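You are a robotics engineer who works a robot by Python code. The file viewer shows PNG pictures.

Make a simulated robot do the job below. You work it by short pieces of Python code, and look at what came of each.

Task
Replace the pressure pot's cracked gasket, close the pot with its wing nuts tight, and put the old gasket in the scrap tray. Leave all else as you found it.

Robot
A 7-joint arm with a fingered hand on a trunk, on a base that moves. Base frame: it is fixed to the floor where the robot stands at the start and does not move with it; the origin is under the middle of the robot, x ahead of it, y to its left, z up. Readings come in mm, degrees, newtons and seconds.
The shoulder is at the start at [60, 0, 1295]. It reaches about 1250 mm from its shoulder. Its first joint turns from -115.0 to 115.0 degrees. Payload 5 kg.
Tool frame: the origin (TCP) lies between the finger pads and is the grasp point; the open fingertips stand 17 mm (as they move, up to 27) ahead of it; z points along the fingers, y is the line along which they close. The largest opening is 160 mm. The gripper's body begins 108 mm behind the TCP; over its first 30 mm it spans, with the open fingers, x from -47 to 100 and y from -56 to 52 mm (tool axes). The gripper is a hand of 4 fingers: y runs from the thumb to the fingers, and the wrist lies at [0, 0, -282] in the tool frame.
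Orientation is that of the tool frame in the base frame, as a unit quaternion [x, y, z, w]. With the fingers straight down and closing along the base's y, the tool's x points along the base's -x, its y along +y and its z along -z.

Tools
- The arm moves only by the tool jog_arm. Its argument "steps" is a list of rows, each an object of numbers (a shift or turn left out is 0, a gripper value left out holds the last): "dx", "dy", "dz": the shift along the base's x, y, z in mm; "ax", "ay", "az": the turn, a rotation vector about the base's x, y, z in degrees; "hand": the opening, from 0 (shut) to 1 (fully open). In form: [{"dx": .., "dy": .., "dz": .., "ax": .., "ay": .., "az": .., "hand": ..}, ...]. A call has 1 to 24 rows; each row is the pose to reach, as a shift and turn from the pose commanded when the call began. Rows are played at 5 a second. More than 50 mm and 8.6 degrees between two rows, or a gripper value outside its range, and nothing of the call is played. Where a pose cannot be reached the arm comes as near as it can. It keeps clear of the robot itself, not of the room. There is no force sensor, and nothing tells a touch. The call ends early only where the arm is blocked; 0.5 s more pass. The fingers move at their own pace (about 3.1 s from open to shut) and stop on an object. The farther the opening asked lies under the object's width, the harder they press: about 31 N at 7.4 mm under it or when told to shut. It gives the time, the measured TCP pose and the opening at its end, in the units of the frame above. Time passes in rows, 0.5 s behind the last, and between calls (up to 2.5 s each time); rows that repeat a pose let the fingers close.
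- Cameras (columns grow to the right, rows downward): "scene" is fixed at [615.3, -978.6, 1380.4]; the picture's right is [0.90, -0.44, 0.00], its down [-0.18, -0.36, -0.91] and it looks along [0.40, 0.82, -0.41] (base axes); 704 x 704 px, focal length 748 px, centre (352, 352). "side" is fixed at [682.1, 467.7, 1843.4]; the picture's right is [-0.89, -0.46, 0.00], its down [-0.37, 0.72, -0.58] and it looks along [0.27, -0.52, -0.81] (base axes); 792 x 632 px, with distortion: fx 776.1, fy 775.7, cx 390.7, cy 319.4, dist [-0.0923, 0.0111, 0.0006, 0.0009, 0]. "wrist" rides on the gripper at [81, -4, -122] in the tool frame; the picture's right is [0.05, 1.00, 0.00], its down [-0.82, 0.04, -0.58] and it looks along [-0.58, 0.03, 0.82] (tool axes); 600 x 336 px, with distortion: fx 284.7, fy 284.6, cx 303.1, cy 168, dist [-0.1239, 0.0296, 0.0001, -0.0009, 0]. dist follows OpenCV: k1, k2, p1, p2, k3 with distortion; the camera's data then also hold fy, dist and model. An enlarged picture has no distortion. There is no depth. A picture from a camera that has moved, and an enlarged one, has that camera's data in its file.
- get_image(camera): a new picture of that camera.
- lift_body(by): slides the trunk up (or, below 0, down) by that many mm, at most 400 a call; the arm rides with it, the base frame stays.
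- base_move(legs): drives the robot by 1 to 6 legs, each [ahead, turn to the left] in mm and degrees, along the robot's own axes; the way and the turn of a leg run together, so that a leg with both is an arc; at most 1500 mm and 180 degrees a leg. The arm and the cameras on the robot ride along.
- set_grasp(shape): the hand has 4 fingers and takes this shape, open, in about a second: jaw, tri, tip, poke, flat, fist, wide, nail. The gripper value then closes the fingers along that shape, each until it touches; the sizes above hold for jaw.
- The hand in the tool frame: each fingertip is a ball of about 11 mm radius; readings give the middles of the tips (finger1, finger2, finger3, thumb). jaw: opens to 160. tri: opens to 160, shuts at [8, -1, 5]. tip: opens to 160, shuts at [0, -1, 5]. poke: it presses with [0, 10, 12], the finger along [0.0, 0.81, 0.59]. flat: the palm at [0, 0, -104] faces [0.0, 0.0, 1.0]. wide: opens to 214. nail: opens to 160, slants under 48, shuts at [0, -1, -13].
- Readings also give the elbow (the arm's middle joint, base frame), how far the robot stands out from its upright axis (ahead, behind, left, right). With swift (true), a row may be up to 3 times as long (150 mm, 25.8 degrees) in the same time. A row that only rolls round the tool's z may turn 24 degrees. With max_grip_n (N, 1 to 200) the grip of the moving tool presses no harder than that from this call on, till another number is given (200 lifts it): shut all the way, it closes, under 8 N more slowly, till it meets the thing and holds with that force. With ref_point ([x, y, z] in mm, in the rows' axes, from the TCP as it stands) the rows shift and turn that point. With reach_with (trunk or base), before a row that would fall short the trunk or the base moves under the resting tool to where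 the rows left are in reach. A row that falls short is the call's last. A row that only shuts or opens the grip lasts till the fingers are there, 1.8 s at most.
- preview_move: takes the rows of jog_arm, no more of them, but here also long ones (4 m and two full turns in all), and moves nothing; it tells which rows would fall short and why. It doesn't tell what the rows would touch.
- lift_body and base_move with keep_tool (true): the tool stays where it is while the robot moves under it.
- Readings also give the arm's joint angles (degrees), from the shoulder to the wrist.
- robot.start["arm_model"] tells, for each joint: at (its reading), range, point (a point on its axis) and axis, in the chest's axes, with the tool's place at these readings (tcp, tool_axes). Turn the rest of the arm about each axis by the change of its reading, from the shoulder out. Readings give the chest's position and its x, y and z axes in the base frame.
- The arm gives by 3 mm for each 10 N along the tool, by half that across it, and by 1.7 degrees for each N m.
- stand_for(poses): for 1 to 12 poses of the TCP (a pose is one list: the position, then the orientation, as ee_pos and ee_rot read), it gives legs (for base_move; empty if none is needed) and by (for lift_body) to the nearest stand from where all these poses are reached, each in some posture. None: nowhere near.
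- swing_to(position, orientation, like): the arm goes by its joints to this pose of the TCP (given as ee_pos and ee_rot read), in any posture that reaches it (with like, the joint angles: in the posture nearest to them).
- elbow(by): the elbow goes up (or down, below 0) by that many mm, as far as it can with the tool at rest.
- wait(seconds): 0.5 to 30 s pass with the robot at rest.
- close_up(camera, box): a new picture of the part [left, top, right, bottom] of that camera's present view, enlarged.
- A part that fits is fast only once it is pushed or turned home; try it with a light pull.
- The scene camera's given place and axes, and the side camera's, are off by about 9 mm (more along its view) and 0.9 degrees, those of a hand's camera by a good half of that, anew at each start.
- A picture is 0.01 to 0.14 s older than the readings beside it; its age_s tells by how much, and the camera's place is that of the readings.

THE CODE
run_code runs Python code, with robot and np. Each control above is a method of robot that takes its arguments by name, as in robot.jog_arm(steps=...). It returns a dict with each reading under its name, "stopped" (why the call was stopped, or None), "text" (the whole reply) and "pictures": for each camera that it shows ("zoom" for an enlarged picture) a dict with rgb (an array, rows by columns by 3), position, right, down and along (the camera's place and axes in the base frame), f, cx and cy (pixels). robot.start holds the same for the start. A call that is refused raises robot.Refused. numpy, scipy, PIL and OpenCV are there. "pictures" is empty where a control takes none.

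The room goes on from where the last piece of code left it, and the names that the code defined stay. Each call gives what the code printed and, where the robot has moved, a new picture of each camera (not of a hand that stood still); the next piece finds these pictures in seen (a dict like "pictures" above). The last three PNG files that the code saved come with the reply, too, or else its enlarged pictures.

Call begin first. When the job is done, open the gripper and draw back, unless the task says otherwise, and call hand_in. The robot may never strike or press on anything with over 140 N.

Request:
begin()

```text
The code runs in /workdir/runs/start0.
time: 0.0
ee_pos: [584.7, 356.5, 1152.5]
ee_rot: [0.0, 1.0, 0.0, 0.0]
gripper_width: 160.0
shape: jaw
fingertips: [[30.1, 90.0, 7.3], [-0.2, 90.2, 6.9], [-30.1, 89.9, 7.3], [0.0, -92.0, 4.2]]
joint angles: [-12.8, 30.1, 27.6, 105.6, -18.0, 48.7, -40.8]
elbow: [330.8, 81.9, 1707.8]
trunk travel left (down, up): [-650.0, 340.0]
robot x, y, heading: [1.2, -3.7, 0.0]
stands out: [654.0, 310.0, 459.0, 350.0]
chest position: [1.4, 0.1, 1294.9]
chest axes: [[1.0, 0.0, -0.0001], [0.0, 1.0, -0.0002], [0.0001, 0.0002, 1.0]]
at 0 s; pictures: scene, wrist, side
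```

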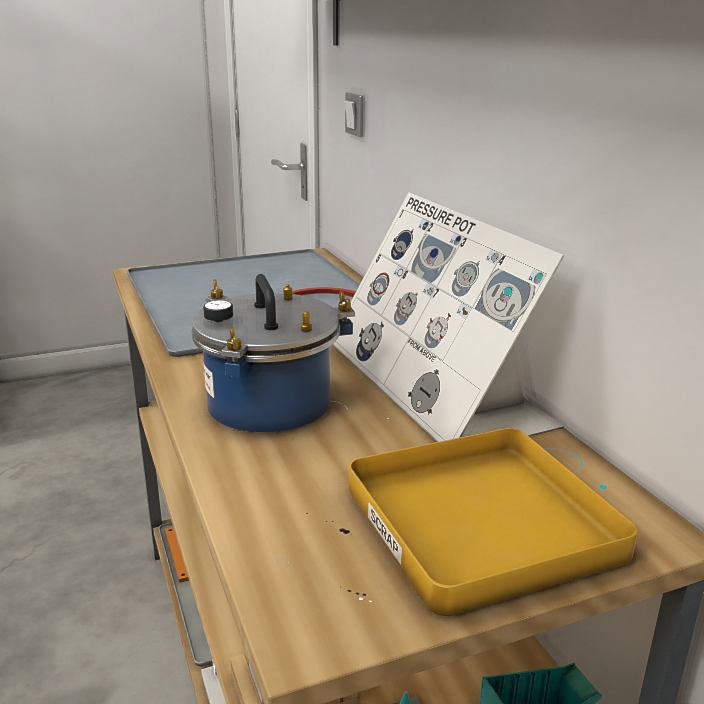

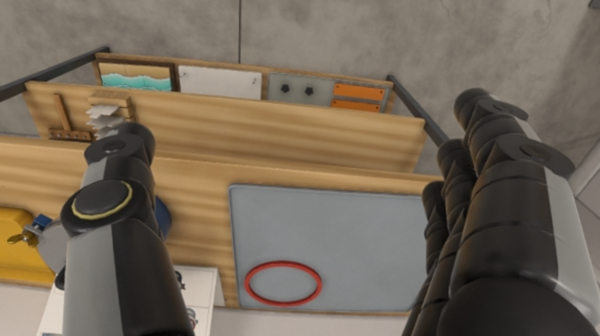

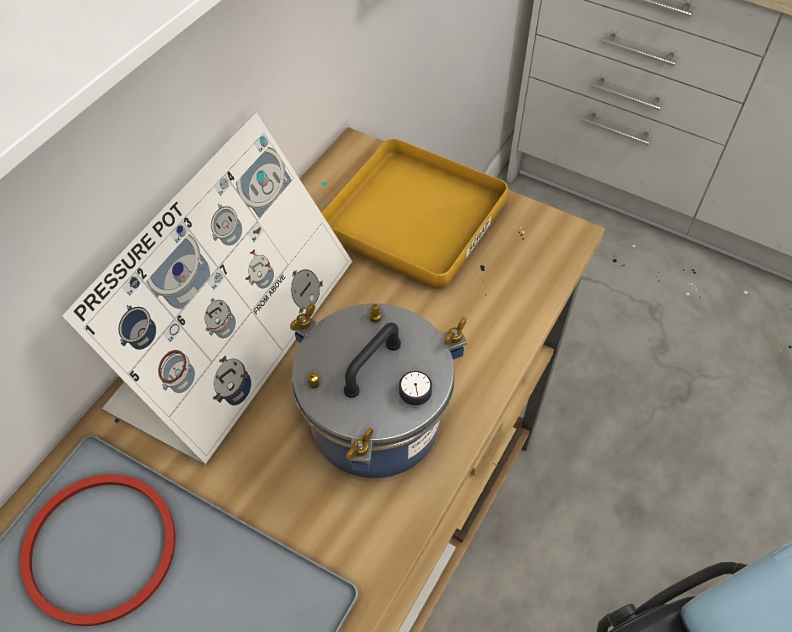

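```python
from PIL import Image
import json
print({k:v for k,v in robot.start.items() if k not in ('pictures','text')})
def sv(r,name,key='zoom'):
    Image.fromarray(r['pictures'][key]['rgb']).save(name)
r=robot.close_up(camera='scene',box=[330,180,580,450]); sv(r,'a.png')
print(r['text'], r['pictures']['zoom']['rgb'].shape)
r=robot.close_up(camera='side',box=[270,280,490,490]); sv(r,'b.png')
r=robot.close_up(camera='scene',box=[180,250,370,440]); sv(r,'c.png')
```

```text
{'stopped': None, 'time': 0.0, 'ee_pos': [584.7, 356.5, 1152.5], 'ee_rot': [0.0, 1.0, 0.0, 0.0], 'gripper_width': 160.0, 'shape': 'jaw', 'fingertips': [[30.1, 90.0, 7.3], [-0.2, 90.2, 6.9], [-30.1, 89.9, 7.3], [0.0, -92.0, 4.2]], 'joint angles': [-12.8, 30.1, 27.6, 105.6, -18.0, 48.7, -40.8], 'elbow': [330.8, 81.9, 1707.8], 'trunk travel left (down, up)': [-650.0, 340.0], 'robot x, y, heading': [1.2, -3.7, 0.0], 'stands out': [654.0, 310.0, 459.0, 350.0], 'chest position': [1.4, 0.1, 1294.9], 'chest axes': [[1.0, 0.0, -0.0001], [0.0, 1.0, -0.0002], [0.0001, 0.0002, 1.0]], 'arm_model': {'at': [-12.8, 30.1, 27.57, 105.56, -17.97, 48.67, -40.81], 'range': [[-112.0, 112.0], [-18.0, 155.0], [-147.0, 147.0], [2.0, 147.0], [-164.0, 164.0], [-115.0, 115.0], [-172.0, 172.0]], 'point': [[59.9, -0.2, -99.9], [59.9, -0.2, 0.1], [133.1, 16.4, 129.6], [331.9, 82.0, 412.8], [432.1, 177.7, 346.3], [585.7, 355.9, 139.4], [585.7, 356.0, 69.4]], 'axis': [[0.0001, 0.0002, -1.0], [-0.2216, 0.9751, 0.0002], [0.489, 0.111, 0.8652], [-0.5869, 0.7756, 0.2323], [0.4904, 0.5688, -0.6603], [-0.7571, 0.6533, 0.0005], [-0.0003, 0.0005, -1.0]], 'slides': [False, False, False, False, False, False, False], 'tcp': [585.7, 356.1, -142.3], 'tool_axes': [[-1.0, -0.0003, 0.0003], [-0.0003, 1.0, 0.0005], [-0.0003, 0.0005, -1.0]]}}
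2.61 times; it has an f, cx and cy of its own (704, 704, 3)
at 0 s; pictures: a.png, b.png, c.png
```

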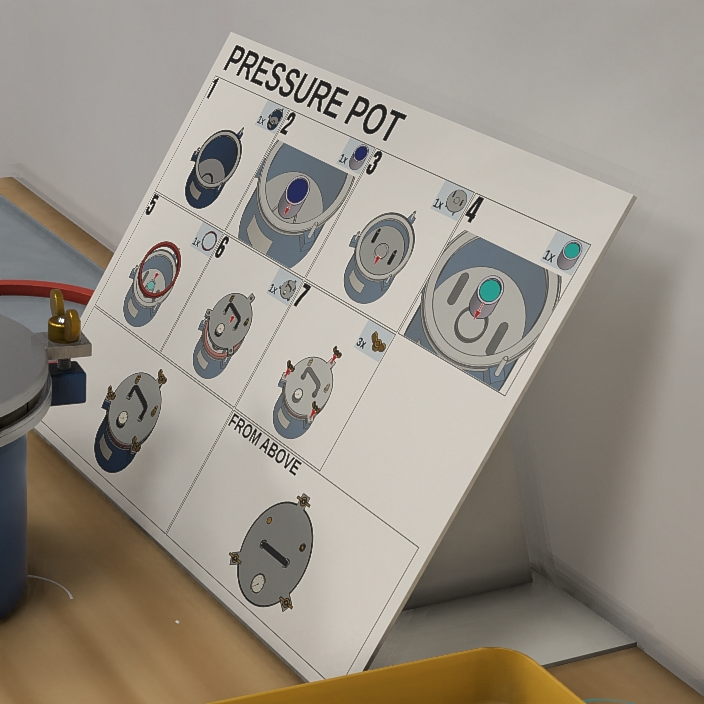

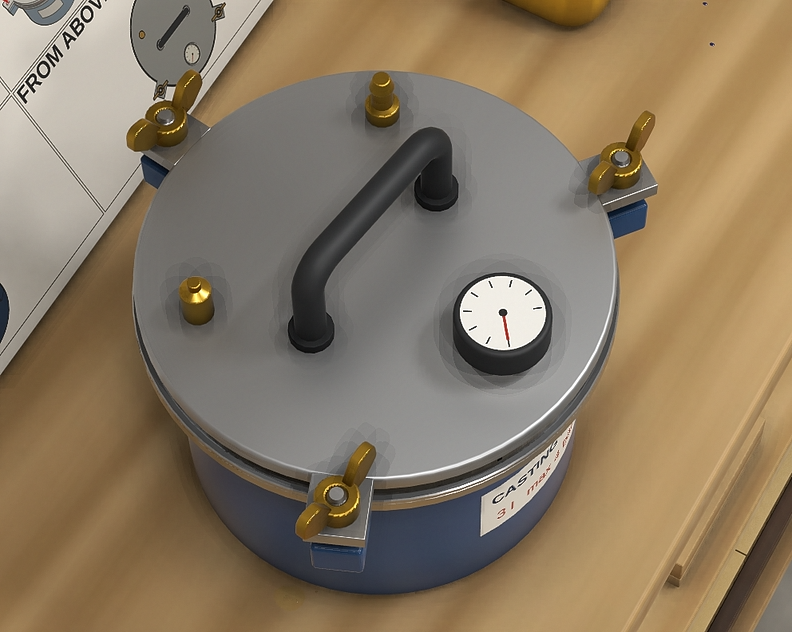

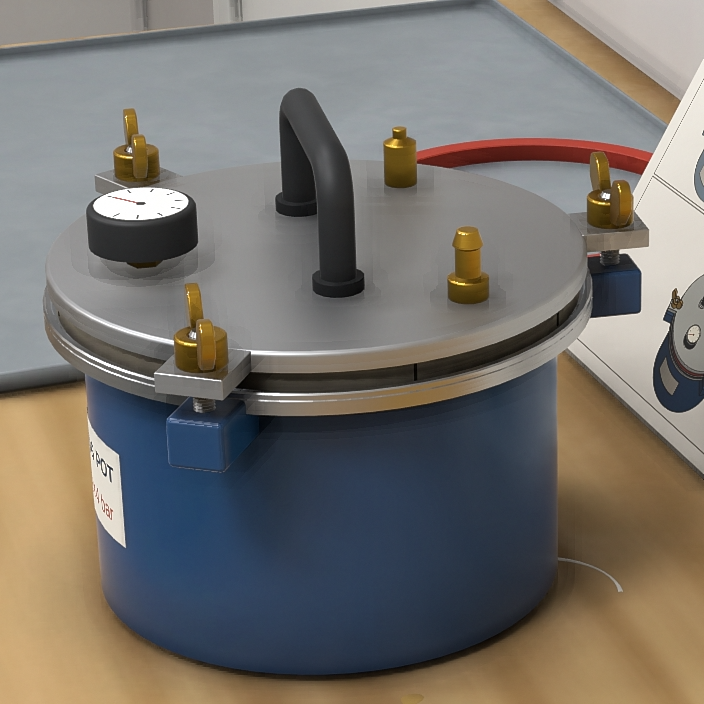

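```python
r=robot.close_up(camera='side',box=[60,110,360,470]); sv(r,'a.png')
r=robot.close_up(camera='scene',box=[355,255,480,380]); sv(r,'b.png')
r=robot.close_up(camera='side',box=[0,440,240,632]); sv(r,'c.png')
```

```text
at 0 s; pictures: a.png, b.png, c.png
```

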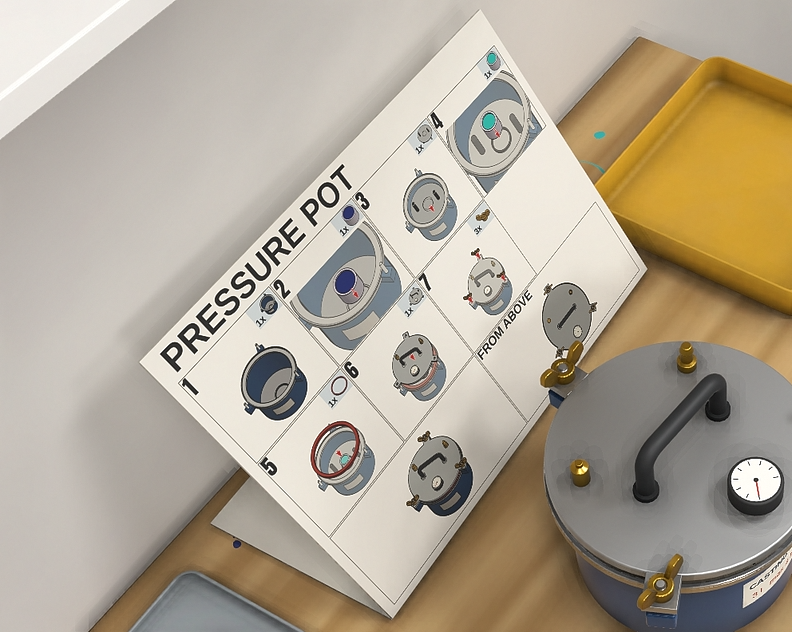

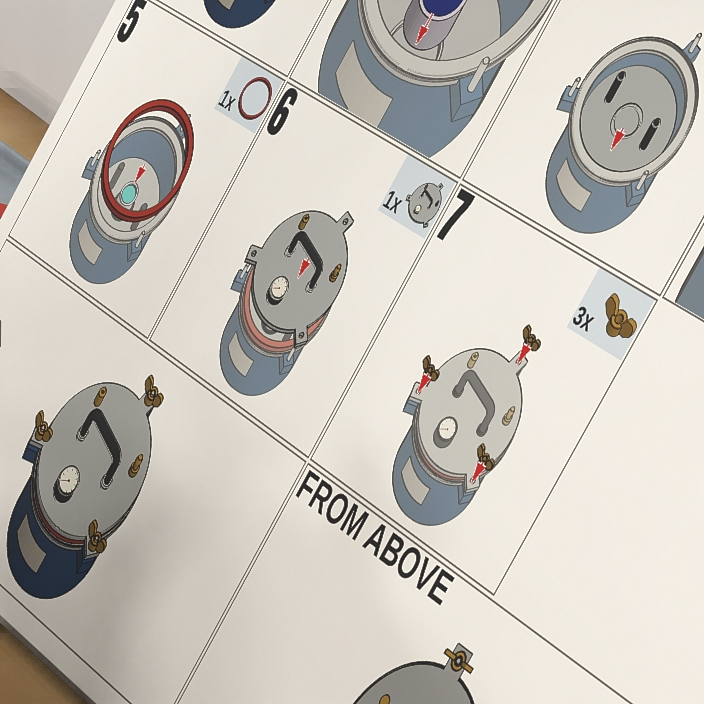

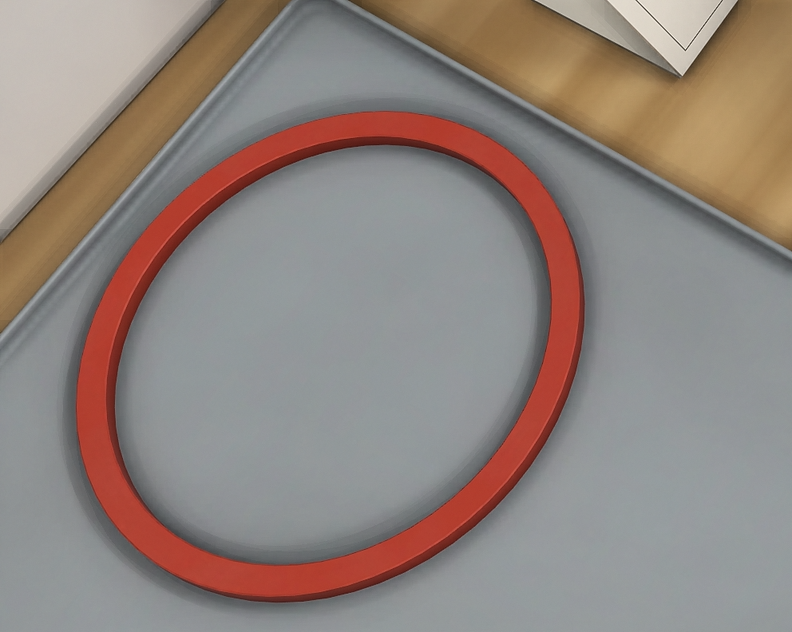

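```python
import cv2
from scipy.spatial.transform import Rotation as Rot
np.set_printoptions(precision=1,suppress=True,linewidth=150)
P=robot.start['pictures']
for k,v in P.items(): print(k,{a:b for a,b in v.items() if a!='rgb'})
def ray(c,u,v):
    f=c['f']; fy=c.get('fy',f)
    if c.get('dist') is not None:
        K=np.array([[f,0,c['cx']],[0,fy,c['cy']],[0,0,1.]])
        p=cv2.undistortPointsIter(np.array([[[u,v]]],float),K,np.array(c['dist'],float),None,None,(3,50,1e-9))[0,0]
    else: p=[(u-c['cx'])/f,(v-c['cy'])/fy]
    d=np.array(c['right'])*p[0]+np.array(c['down'])*p[1]+np.array(c['along'])
    return np.array(c['position'],float), d/np.linalg.norm(d)
def tri(*obs):
    A=np.zeros((3,3));b=np.zeros(3);R=[]
    for c,u,v in obs:
        o,d=ray(c,u,v);M=np.eye(3)-np.outer(d,d);A+=M;b+=M@o;R.append((o,M))
    p=np.linalg.solve(A,b)
    return p,[round(float(np.linalg.norm(M@(p-o))),1) for o,M in R]
def onz(c,u,v,z):
    o,d=ray(c,u,v);return o+d*(z-o[2])/d[2]
def proj(c,p):
    p=np.atleast_2d(np.array(p,float))-np.array(c['position'])
    x=p@np.array(c['right']);y=p@np.array(c['down']);z=p@np.array(c['along'])
    x=x/z;y=y/z
    if c.get('dist') is not None:
        k1,k2,p1,p2,k3=c['dist'];r2=x*x+y*y;s=1+k1*r2+k2*r2**2+k3*r2**3
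        x,y=x*s+2*p1*x*y+p2*(r2+2*x*x),y*s+p1*(r2+2*y*y)+2*p2*x*y
    return np.stack([c['f']*x+c['cx'],c.get('fy',c['f'])*y+c['cy']],1)
zs=robot.close_up(camera='side',box=[270,280,490,490])['pictures']['zoom']
zc=robot.close_up(camera='scene',box=[180,250,370,440])['pictures']['zoom']
print({a:b for a,b in zs.items() if a!='rgb'})
pts={'nutA(+y)':((337,494),(135,146)),'nutB(front -y)':((621,157),(200,332)),'nutC(back)':((165,117),(609,191)),
'gauge':((503,313),(141,203)),'valve':((196,283),(399,129)),'nipple':((382,78),(467,231)),'foot+y':((311,329),(297,200)),'foot-y':((436,188),(338,278))}
for k,(a,b) in pts.items(): print(k,*tri((zs,*a),(zc,*b)))
S=P['side'];C=P['scene']
print('table corner',*tri((S,604,230),(C,270,700)))
print('table corner',*tri((S,349,128),(C,712,542)))
print('card top R',*tri((S,257,114),(C,564,255)))
print('card top L',*tri((S,63,316),(C,410,193)))
```

```text
scene {'position': array([ 615.3, -978.6, 1380.4]), 'right': array([ 0.9, -0.4,  0. ]), 'down': array([-0.2, -0.4, -0.9]), 'along': array([ 0.4,  0.8, -0.4]), 'f': 747.5, 'cx': 352.0, 'cy': 352.0, 'age_s': 0.075}
wrist {'position': array([ 504.5,  351.9, 1273.9]), 'right': array([-0.1,  1. , -0. ]), 'down': array([0.8, 0. , 0.6]), 'along': array([ 0.6,  0. , -0.8]), 'f': 284.7, 'cx': 303.1, 'cy': 168.0, 'fy': 284.6, 'dist': array([-0.1,  0. ,  0. , -0. ,  0. ]), 'model': 'radial', 'age_s': 0.074}
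side {'position': array([ 682.1,  467.7, 1843.4]), 'right': array([-0.9, -0.5,  0. ]), 'down': array([-0.4,  0.7, -0.6]), 'along': array([ 0.3, -0.5, -0.8]), 'f': 776.1, 'cx': 390.7, 'cy': 319.4, 'fy': 775.7, 'dist': array([-0.1,  0. ,  0. ,  0. ,  0. ]), 'model': 'radial', 'age_s': 0.095}
{'position': array([ 682.1,  467.7, 1843.4]), 'right': array([-0.9, -0.5,  0. ]), 'down': array([-0.4,  0.7, -0.6]), 'along': array([ 0.3, -0.5, -0.8]), 'f': 2321.8, 'cx': 428.4, 'cy': 118.2, 'age_s': 0.095}
nutA(+y) [908.6 108.9 996.2] [0.6, 0.6]
nutB(front -y) [873.8 -93.7 995.5] [1.0, 1.0]
nutC(back) [1067.8  -21.6  993.4] [0.5, 0.5]
gauge [ 882.9    9.2 1008.2] [0.0, 0.0]
valve [1006.2   53.7 1005.9] [0.9, 0.9]
nipple [ 984.3  -75.1 1008.9] [0.5, 0.5]
foot+y [957.1  42.  986.7] [0.2, 0.2]
foot-y [942.4 -46.6 986.9] [0.5, 0.5]
table corner [ 763.7 -518.9  835. ] [4.7, 4.7]
table corner [1288.3 -539.   841.2] [4.7, 4.7]
card top R [1275.4 -251.4 1099.1] [2.0, 2.0]
card top L [1284.4  166.9 1099. ] [3.1, 3.1]
at 0 s; pictures: 008_zoom.png, 009_zoom.png
```

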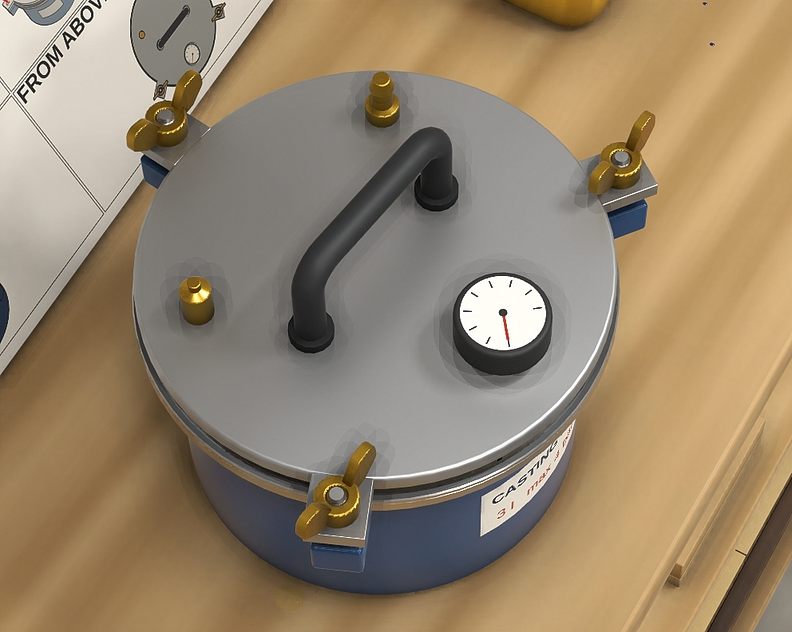

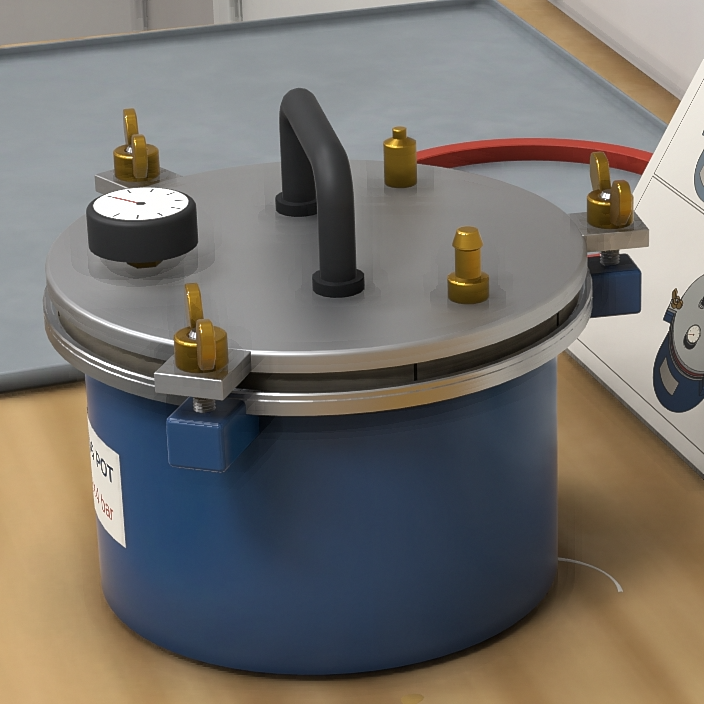

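```python
for sh in ['tri','tip','nail','jaw']:
    r=robot.set_grasp(shape=sh); print(sh,r['gripper_width'],r['fingertips'])
    for h in [0.3,0.15,0.0]:
        r=robot.jog_arm(steps=[{'hand':h}]*2); print('  ',h,r['gripper_width'],r['fingertips'],r['time'])
print(r['text'])
q=[0,1,0,0]
poses=[[908,109,1000]+q,[874,-94,1000]+q,[1068,-22,1000]+q,[1050,-380,900]+q,[1100,330,850]+q,[900,450,890]+q]
print(robot.stand_for(poses=poses))
for n,(u,v) in {'mat1':(88,436),'mat2':(358,590),'gL':(22,570),'gR':(175,535),'gT':(115,474),'gB':(82,626),'cardBL':(206,462),'cardBR':(352,262),'edge':(385,630),'tray1':(392,139),'tray2':(510,183),'tray3':(445,280)}.items():
    print(n,onz(S,u,v,840 if 'tray' not in n else 875))
```

```text
tri 160.0 [[30.1, 90.0, 7.3], [-0.2, 90.2, 6.9], [-30.2, 122.7, -13.5], [0.5, -92.7, 4.3]]
   0.3 47.5 [[30.1, 34.2, 6.2], [-0.1, 34.2, 5.9], [-30.6, 124.3, -13.8], [-0.7, -36.4, 4.3]] 4.0
   0.15 22.9 [[30.0, 21.9, 5.9], [0.0, 21.1, 5.7], [-30.3, 125.1, -15.0], [-0.3, -23.6, 2.9]] 5.8
   0.0 0.0 [[30.0, -12.8, -3.3], [-0.6, 9.5, 6.8], [-30.0, 108.9, -1.8], [-0.1, -5.7, 1.7]] 7.6
tip 159.5 [[29.4, 119.3, -11.2], [-0.3, 87.2, 8.8], [-29.2, 122.8, -13.3], [-0.1, -85.7, 6.7]]
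   0.3 50.1 [[29.9, 123.3, -13.0], [0.1, 34.2, 6.2], [-30.5, 122.7, -13.9], [0.1, -37.0, 4.3]] 11.4
   0.15 22.7 [[29.8, 125.5, -15.4], [-0.3, 21.0, 5.8], [-29.5, 120.4, -11.0], [-0.3, -24.7, 4.1]] 12.8
   0.0 0.2 [[30.2, 114.7, -6.5], [-0.3, 6.6, 6.1], [-30.4, 115.2, -6.9], [-0.4, -8.8, 3.1]] 14.6
nail 160.0 [[29.9, 123.6, -14.0], [0.5, 84.1, 9.5], [-30.3, 124.7, -15.6], [-0.4, -83.5, 8.3]]
   0.3 48.7 [[29.9, 123.6, -14.0], [0.4, 35.5, -11.8], [-30.3, 124.6, -15.0], [-0.2, -37.2, -12.7]] 18.5
   0.15 24.5 [[29.9, 124.7, -15.4], [-0.1, 21.7, -11.8], [-30.2, 124.1, -13.5], [-0.8, -26.5, -13.6]] 20.1
   0.0 0.1 [[29.7, 116.1, -7.9], [0.0, 6.3, -13.0], [-30.1, 116.1, -6.9], [0.2, -10.4, -15.4]] 22.1
jaw 159.3 [[29.7, 91.5, 5.7], [-0.1, 84.5, 9.3], [-30.5, 91.4, 7.2], [0.4, -86.7, 6.4]]
   0.3 47.2 [[30.4, 33.9, 6.4], [0.3, 33.8, 7.1], [-29.6, 33.4, 6.7], [0.4, -36.5, 3.8]] 25.8
   0.15 23.6 [[30.2, 23.4, 7.7], [0.3, 21.5, 5.4], [-30.7, 21.9, 6.1], [-0.5, -24.3, 4.5]] 27.2
   0.0 0.0 [[30.0, -7.1, 0.6], [-0.1, 12.0, 6.5], [-29.6, -7.2, -0.4], [-0.4, -5.1, 2.3]] 29.0
time: 29.0
ee_pos: [584.7, 356.5, 1152.5]
ee_rot: [0.0, 1.0, 0.0, 0.0]
gripper_width: 0.0
shape: jaw
fingertips: [[30.0, -7.1, 0.6], [-0.1, 12.0, 6.5], [-29.6, -7.2, -0.4], [-0.4, -5.1, 2.3]]
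joint angles: [-12.8, 30.1, 27.6, 105.6, -18.0, 48.7, -40.8]
elbow: [330.8, 81.9, 1707.8]
joints allow a turn about the tool's z of: [280.0, -170.0]
trunk travel left (down, up): [-650.0, 340.0]
robot x, y, heading: [1.2, -3.7, 0.0]
stands out: [654.0, 310.0, 425.0, 350.0]
chest position: [1.4, 0.2, 1294.9]
chest axes: [[1.0, 0.0, -0.0001], [0.0, 1.0, -0.0002], [0.0001, 0.0002, 1.0]]
{'stopped': None, 'text': 'legs: [[375.0, 0.0]]\nby: 0.0', 'legs': [[375.0, 0.0]], 'by': 0.0, 'pictures': {}}
mat1 [1308.8  215.2  840. ]
mat2 [853.4 226.8 840. ]
gL [1259.7  414.5  840. ]
gR [1106.4  276.7  840. ]
gT [1235.1  244.1  840. ]
gB [1141.3  432.4  840. ]
cardBL [1130.7  167.9  840. ]
cardBR [1124. -249.  840.]
edge [799.4 255.6 840. ]
tray1 [1186.7 -518.5  875. ]
tray2 [ 948.5 -511.4  875. ]
tray3 [ 958.6 -259.1  875. ]
at 29 s; pictures: scene, wrist, side
```

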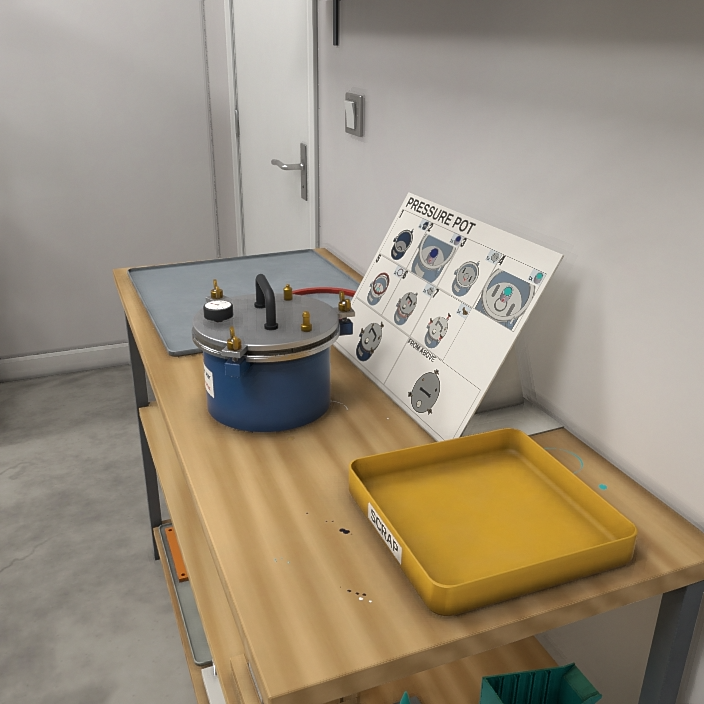

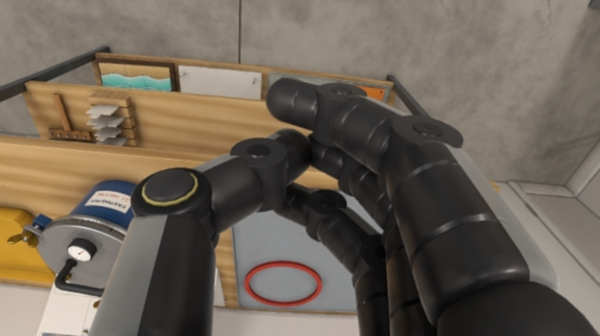

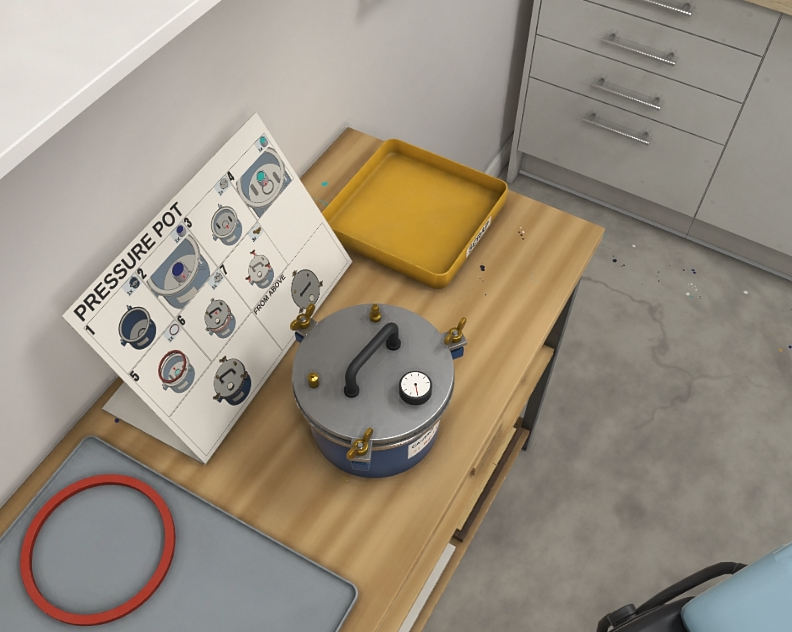

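```python
R0=Rot.from_quat([0,1,0,0])
class St: pass
st=St(); st.p=np.array([584.7,356.5,1152.5]); st.R=R0; st.r=None
def yawR(a): return Rot.from_euler('z',a,degrees=True)*R0
def sync(r):
    st.p=np.array(r['ee_pos'],float); st.R=Rot.from_quat(r['ee_rot']); st.r=r
def brief(r):
    R=Rot.from_quat(r['ee_rot']); e=(R*st.R.inv()).as_rotvec(degrees=True)
    print('t',r['time'],'pos',r['ee_pos'],'dp',np.array(r['ee_pos'])-st.p,'dr',e,'w',r['gripper_width'],'J',r['joint angles'],'stop',r['stopped'])
def play(poses,quiet=False,**kw):
    # poses: list of (p,R,hand or None), absolute; played in chunks of 24
    r=None
    for i in range(0,len(poses),24):
        ch=poses[i:i+24]; rows=[]
        for p,R,h in ch:
            d=np.array(p,float)-st.p; a=(R*st.R.inv()).as_rotvec(degrees=True)
            row=dict(dx=float(d[0]),dy=float(d[1]),dz=float(d[2]),ax=float(a[0]),ay=float(a[1]),az=float(a[2]))
            if h is not None: row['hand']=float(h)
            rows.append(row)
        r=robot.jog_arm(steps=rows,**kw); st.r=r
        if r['stopped']:
            print('STOPPED',r['text']); sync(r); return r
        st.p=np.array(ch[-1][0],float); st.R=ch[-1][1]
    if not quiet: brief(r)
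    return r
def path(p0,Ra,p1,Rb,h=None,mm=40,deg=8):
    p0=np.array(p0,float);p1=np.array(p1,float); rv=(Rb*Ra.inv()).as_rotvec()
    n=max(1,int(np.ceil(max(np.linalg.norm(p1-p0)/mm,np.degrees(np.linalg.norm(rv))/deg))))
    return [(p0+(p1-p0)*k/n,Rot.from_rotvec(rv*k/n)*Ra,h) for k in range(1,n+1)]
def goto(p=None,R=None,h=None,mm=40,deg=8,hold=0,**kw):
    p=st.p if p is None else p; R=st.R if R is None else R
    ps=path(st.p,st.R,p,R,h,mm,deg); ps+= [ps[-1]]*hold
    return play(ps,**kw)
def grip(w,n=1,**kw): return play([(st.p,st.R,w/160.)]*n,**kw)
def img(cam): return robot.get_image(camera=cam)['pictures'][cam]
def zoom(cam,box): return robot.close_up(camera=cam,box=[int(b) for b in box])['pictures']['zoom']
def save(c,n): Image.fromarray(c['rgb'] if isinstance(c,dict) else c).save(n)
grip(160)
Rt=Rot.from_euler('y',-60,degrees=True)*R0
print(robot.preview_move(steps=[{'ay':-60,'dz':60,'dx':60}])['text'])
goto([645,356,1212],Rt)
w1=img('wrist'); save(w1,'a.png')
goto([645,356,1362],Rt)
w2=img('wrist'); save(w2,'b.png')
```

```text
t 30.3 pos [584.7, 356.5, 1152.5] dp [0. 0. 0.] dr [0. 0. 0.] w 159.3 J [-12.8, 30.1, 27.6, 105.6, -18.0, 48.7, -40.8] stop None
every row is in reach
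fingertips at the last pose, as now bent (base frame): [[636.0, 446.0, 1183.0], [651.0, 446.0, 1209.0], [666.0, 447.0, 1235.0], [649.0, 263.0, 1210.0]]
t 32.4 pos [646.5, 356.6, 1210.8] dp [ 1.5  0.6 -1.2] dr [-0.1  0.4 -0.3] w 159.2 J [-48.4, 23.0, -2.6, 128.3, -114.2, 42.3, 60.1] stop None
t 33.7 pos [644.6, 356.8, 1360.6] dp [-0.4  0.8 -1.4] dr [-0.1  0.3 -0.2] w 159.2 J [-48.5, 9.3, -2.4, 122.9, -92.2, 38.5, 30.9] stop None
at 34 s; pictures: scene, wrist, side, a.png, b.png
```

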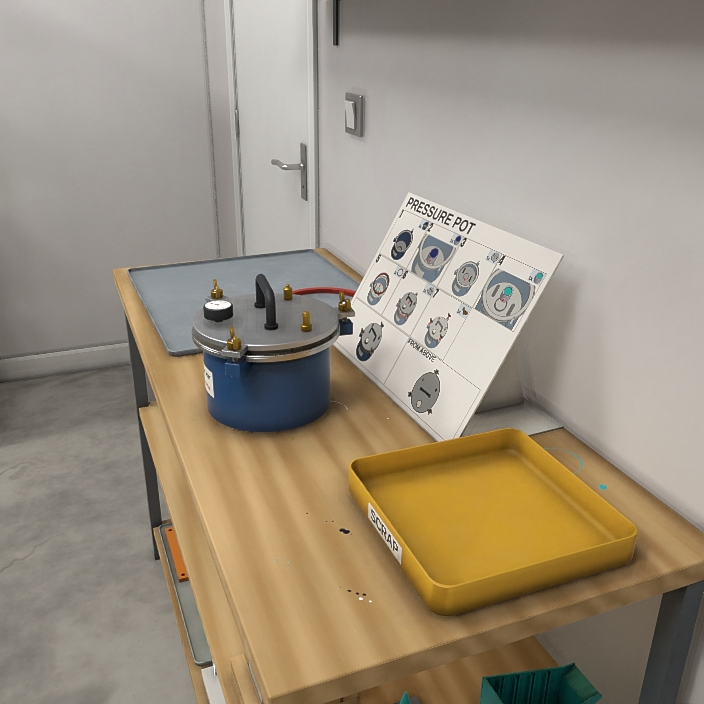

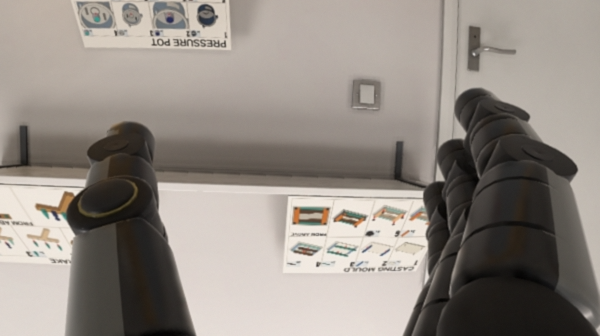

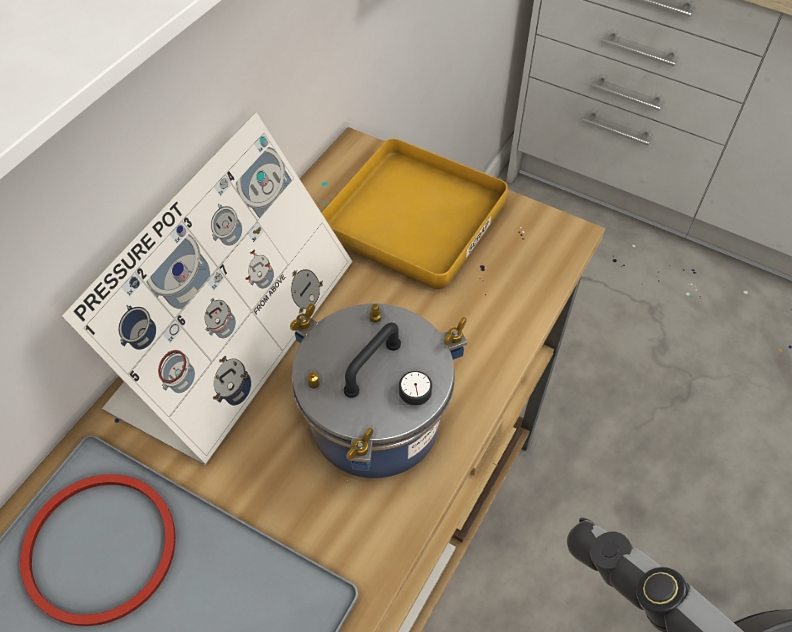

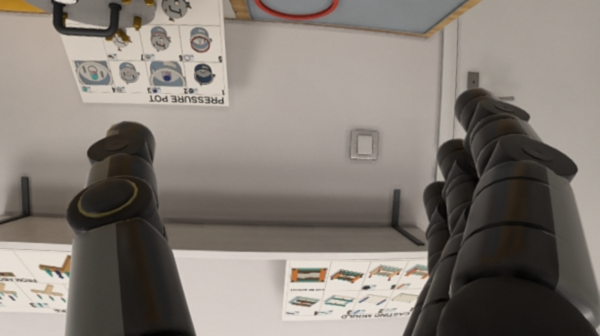

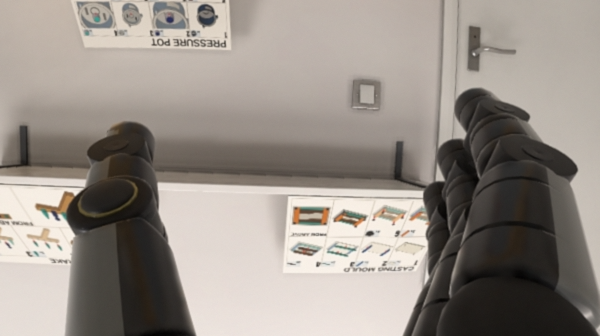

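```python
def isect_xz(obs):
    A=[];b=[]
    for c,u,v in obs:
        o,d=ray(c,u,v); n=np.array([d[2],-d[0]]);n/=np.linalg.norm(n);A.append(n);b.append(n@o[[0,2]])
    return np.linalg.lstsq(np.array(A),np.array(b),rcond=None)[0]
print(isect_xz([(w1,250,252),(w2,250,186)]), isect_xz([(w1,250,258),(w2,250,193)]))
print(isect_xz([(w1,250,252),(w2,250,186),(S,110,89)]))
print('wall edge',isect_xz([(w1,250,224),(w2,250,175)]))
print('switch',tri((w1,364,144),(w2,366,94),(C,353,115)))
print('card',tri((w1,229,106),(w2,231,50),(C,410,193),(S,63,316)))
```

```text
[1109.8 1449.6] [1114.7 1465.9]
[1118.3 1452.1]
wall edge [1338.4 1452.7]
switch (array([1364.6,  556.9, 1193.2]), [3.2, 0.7, 2.6])
card (array([1281.8,  163.9, 1104.8]), [5.6, 2.3, 4.0, 7.2])
at 34 s; pictures: none, as the robot has not moved
```

```python
goto([585,356,1152],R0)
goto([540,150,1130],R0)
r=robot.base_move(legs=[[360,0]]); print(r['text']); sync(r)
```

```text
t 36.0 pos [584.7, 355.6, 1150.7] dp [-0.3 -0.4 -1.3] dr [ 0.2  0.1 -0.2] w 159.2 J [-20.6, 28.5, 17.2, 105.7, -10.9, 47.4, -46.5] stop None
t 37.6 pos [541.5, 150.1, 1129.6] dp [ 1.5  0.1 -0.4] dr [ 0.3  0.  -0.2] w 159.2 J [-3.8, 18.5, 15.2, 125.6, -7.5, 36.7, -65.6] stop None
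time: 40.2
ee_pos: [902.0, 151.7, 1129.3]
ee_rot: [0.0, 1.0, 0.001, -0.001]
gripper_width: 159.2
shape: jaw
fingertips: [[29.9, 89.6, 5.5], [0.7, 90.2, 5.8], [-29.8, 90.7, 6.2], [-0.5, -92.5, 5.1]]
joint angles: [-4.0, 18.5, 15.1, 125.5, -7.7, 36.8, -65.3]
elbow: [615.1, 23.8, 1754.7]
trunk travel left (down, up): [-650.0, 340.0]
robot x, y, heading: [358.4, 2.9, 0.3]
stands out: [609.0, 310.0, 350.0, 350.0]
chest position: [360.3, -0.5, 1294.7]
chest axes: [[1.0, 0.0018, -0.0005], [-0.0018, 1.0, -0.0001], [0.0005, 0.0001, 1.0]]
at 40 s; pictures: scene, wrist, side
```

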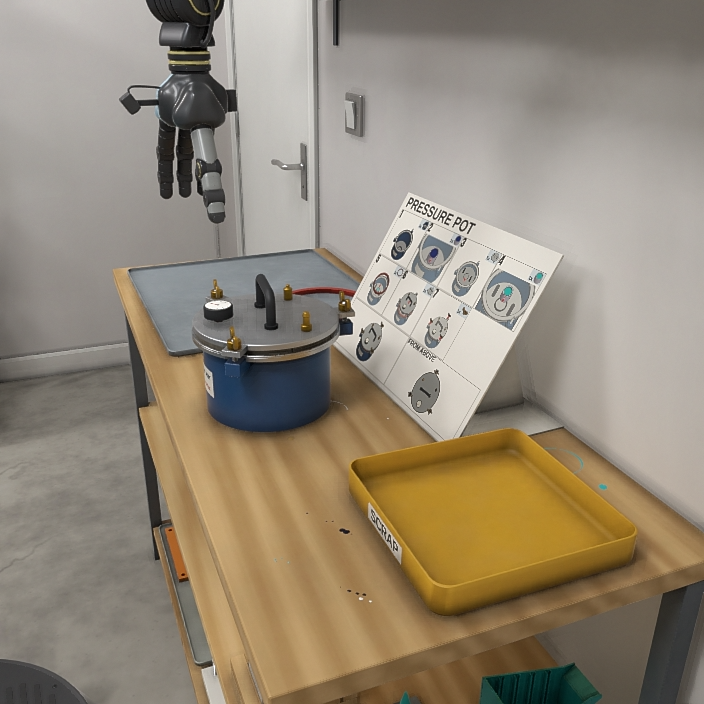

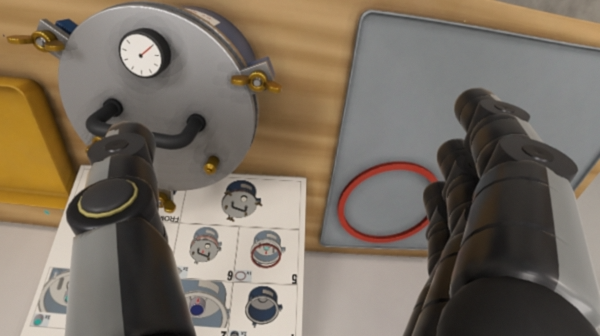

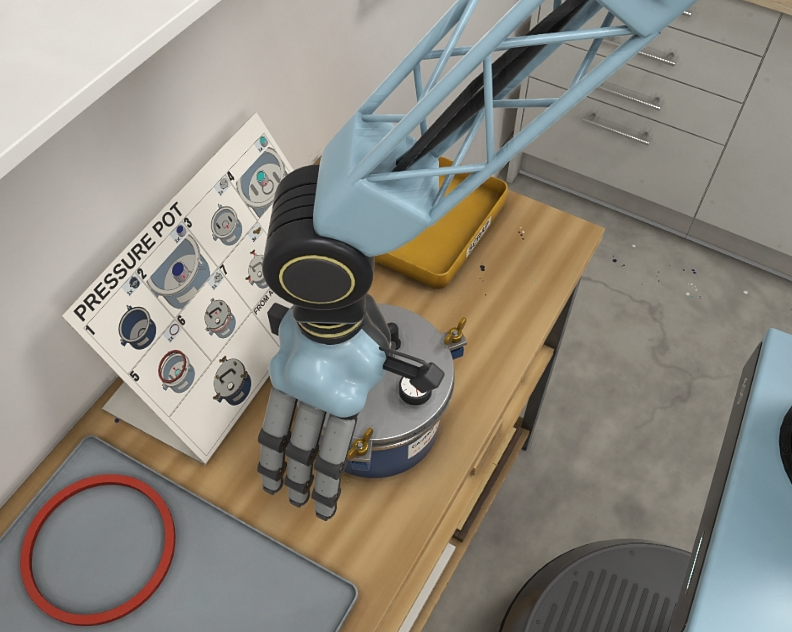

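```python
LM={'A':[908.6,108.9,996.2],'B':[873.8,-93.7,995.5],'C':[1067.8,-21.6,993.4],'G':[882.9,9.2,1008.2],'V':[1006.2,53.7,1005.9],'N':[984.3,-75.1,1008.9]}
LM={k:np.array(v) for k,v in LM.items()}
st.yaw=0.
def gy(p=None,yaw=None,h=None,mm=40,deg=8,hold=0,**kw):
    p=st.p if p is None else np.array(p,float); yaw=st.yaw if yaw is None else yaw
    dist=np.linalg.norm(p-st.p)
    n=max(1,int(np.ceil(max(dist/mm,abs(yaw-st.yaw)/deg))))
    ps=[(st.p+(p-st.p)*k/n,yawR(st.yaw+(yaw-st.yaw)*k/n),h) for k in range(1,n+1)]
    ps+=[ps[-1]]*hold
    # keep each call's turn under 170 degrees
    m=max(1,min(24,int(170/max(1e-6,abs(yaw-st.yaw)/n))))
    q=kw.pop('quiet',False)
    for i in range(0,len(ps),m):
        r=play(ps[i:i+m],quiet=True,**kw)
        if r['stopped']:
            e=(st.R*yawR(yaw).inv()).as_rotvec(degrees=True)[2]; st.yaw=yaw+e; return r
    st.yaw=yaw
    if not q: brief(r)
    return r
views=[]
def view(lms,half=25):
    r=robot.wait(seconds=0.5)
    c=img('wrist'); v=dict(p=np.array(r['ee_pos']),R=Rot.from_quat(r['ee_rot']),c=c,z={},cp=st.p.copy(),cR=st.R)
    for k in lms:
        u,w=proj(c,LM[k])[0]
        if half<u<600-half and half<w<336-half:
            v['z'][k]=zoom('wrist',[u-half*600/336,w-half,u+half*600/336,w+half]) if half*600/336<u<600-half*600/336 else zoom('wrist',[u-half,w-half,u+half,w+half])
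    views.append(v); return v
plan=[([900,100,1075],0),([890,20,1100],0),([870,-90,1075],0),([940,-20,1110],60),([1020,-20,1075],0),([1040,-20,1075],-90),([950,0,1110],-120),([900,100,1075],-180),([880,-90,1075],-180),([930,0,1110],-180)]
for p,y in plan:
    gy(p,y); view('ABCGVN')
def sheet(ims,cols,name=None):
    h,w=ims[0].shape[:2]; rows=(len(ims)+cols-1)//cols
    out=np.zeros((rows*h,cols*w,3),np.uint8)
    for i,m in enumerate(ims): out[i//cols*h:(i//cols+1)*h,i%cols*w:(i%cols+1)*w]=m
    if name: save(out,name)
    return out
sheet([v['c']['rgb'] for v in views],3,'a.png')
print([(list(v['z'].keys())) for v in views])
print({k:v for k,v in views[0]['z']['A'].items() if k!='rgb'},views[0]['z']['A']['rgb'].shape)
save(views[0]['z']['A'],'b.png')
```

```text
t 41.2 pos [898.4, 101.1, 1075.5] dp [-1.6  1.1  0.5] dr [0.1 0.1 0. ] w 159.2 J [-0.1, 22.7, 13.0, 129.0, -9.8, 29.3, -69.0] stop None
t 42.9 pos [888.4, 19.3, 1102.4] dp [-1.6 -0.7  2.4] dr [0.2 0.1 0. ] w 159.2 J [10.0, 18.5, 13.6, 131.2, -8.0, 31.2, -80.0] stop None
t 44.5 pos [870.1, -90.7, 1075.3] dp [ 0.1 -0.7  0.3] dr [0.2 0.  0. ] w 159.2 J [22.4, 20.5, 11.9, 133.1, -8.5, 27.1, -93.5] stop None
t 47.0 pos [940.9, -20.4, 1109.6] dp [ 0.9 -0.4 -0.4] dr [ 0.2  0.3 -0.1] w 159.2 J [27.2, 23.6, 28.8, 123.8, -18.4, 36.8, -135.4] stop None
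t 49.8 pos [1019.0, -21.4, 1075.5] dp [-1.  -1.4  0.5] dr [0.1 0.1 0. ] w 159.2 J [10.9, 30.9, 10.8, 113.0, -9.1, 37.0, -84.2] stop None
t 53.0 pos [1038.7, -19.4, 1075.8] dp [-1.3  0.6  0.8] dr [ 0.1 -0.1 -0.2] w 159.2 J [-6.9, 32.5, -11.2, 110.0, 9.7, 38.4, -9.9] stop None
t 54.8 pos [950.4, -0.8, 1111.1] dp [ 0.4 -0.8  1.1] dr [-0.2  0.  -0.2] w 159.2 J [-18.1, 23.1, -21.3, 122.6, 13.7, 36.4, 17.6] stop None
t 57.6 pos [899.3, 99.5, 1076.2] dp [-0.7 -0.5  1.2] dr [-0.1  0.2 -0.1] w 159.2 J [-40.1, 25.9, -32.9, 128.8, 26.4, 32.1, 77.2] stop None
t 59.7 pos [880.4, -91.0, 1076.0] dp [ 0.4 -1.   1. ] dr [-0.   0.2 -0. ] w 159.2 J [-18.5, 24.4, -34.2, 131.7, 26.9, 30.7, 53.3] stop None
t 61.2 pos [930.3, -1.0, 1112.0] dp [ 0.3 -1.   2. ] dr [-0.2  0.3 -0.1] w 159.2 J [-30.9, 24.2, -36.2, 125.2, 23.0, 37.4, 68.7] stop None
[['A', 'B', 'C', 'G', 'V', 'N'], ['A', 'B', 'C', 'G', 'V', 'N'], ['A', 'B', 'C', 'G', 'V', 'N'], ['A', 'C', 'G', 'V', 'N'], ['C', 'V', 'N'], ['B', 'C', 'G', 'N'], ['B', 'C', 'G', 'N'], ['A', 'B', 'G'], ['A', 'B', 'G'], ['A', 'B', 'G', 'N']]
{'position': array([ 819.2,   93.9, 1198.6]), 'right': array([-0.,  1.,  0.]), 'down': array([0.8, 0. , 0.6]), 'along': array([ 0.6,  0. , -0.8]), 'f': 1843.5, 'cx': 211.0, 'cy': 539.3, 'age_s': 0.076} (332, 600, 3)
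at 62 s; pictures: scene, wrist, side, a.png, b.png
```

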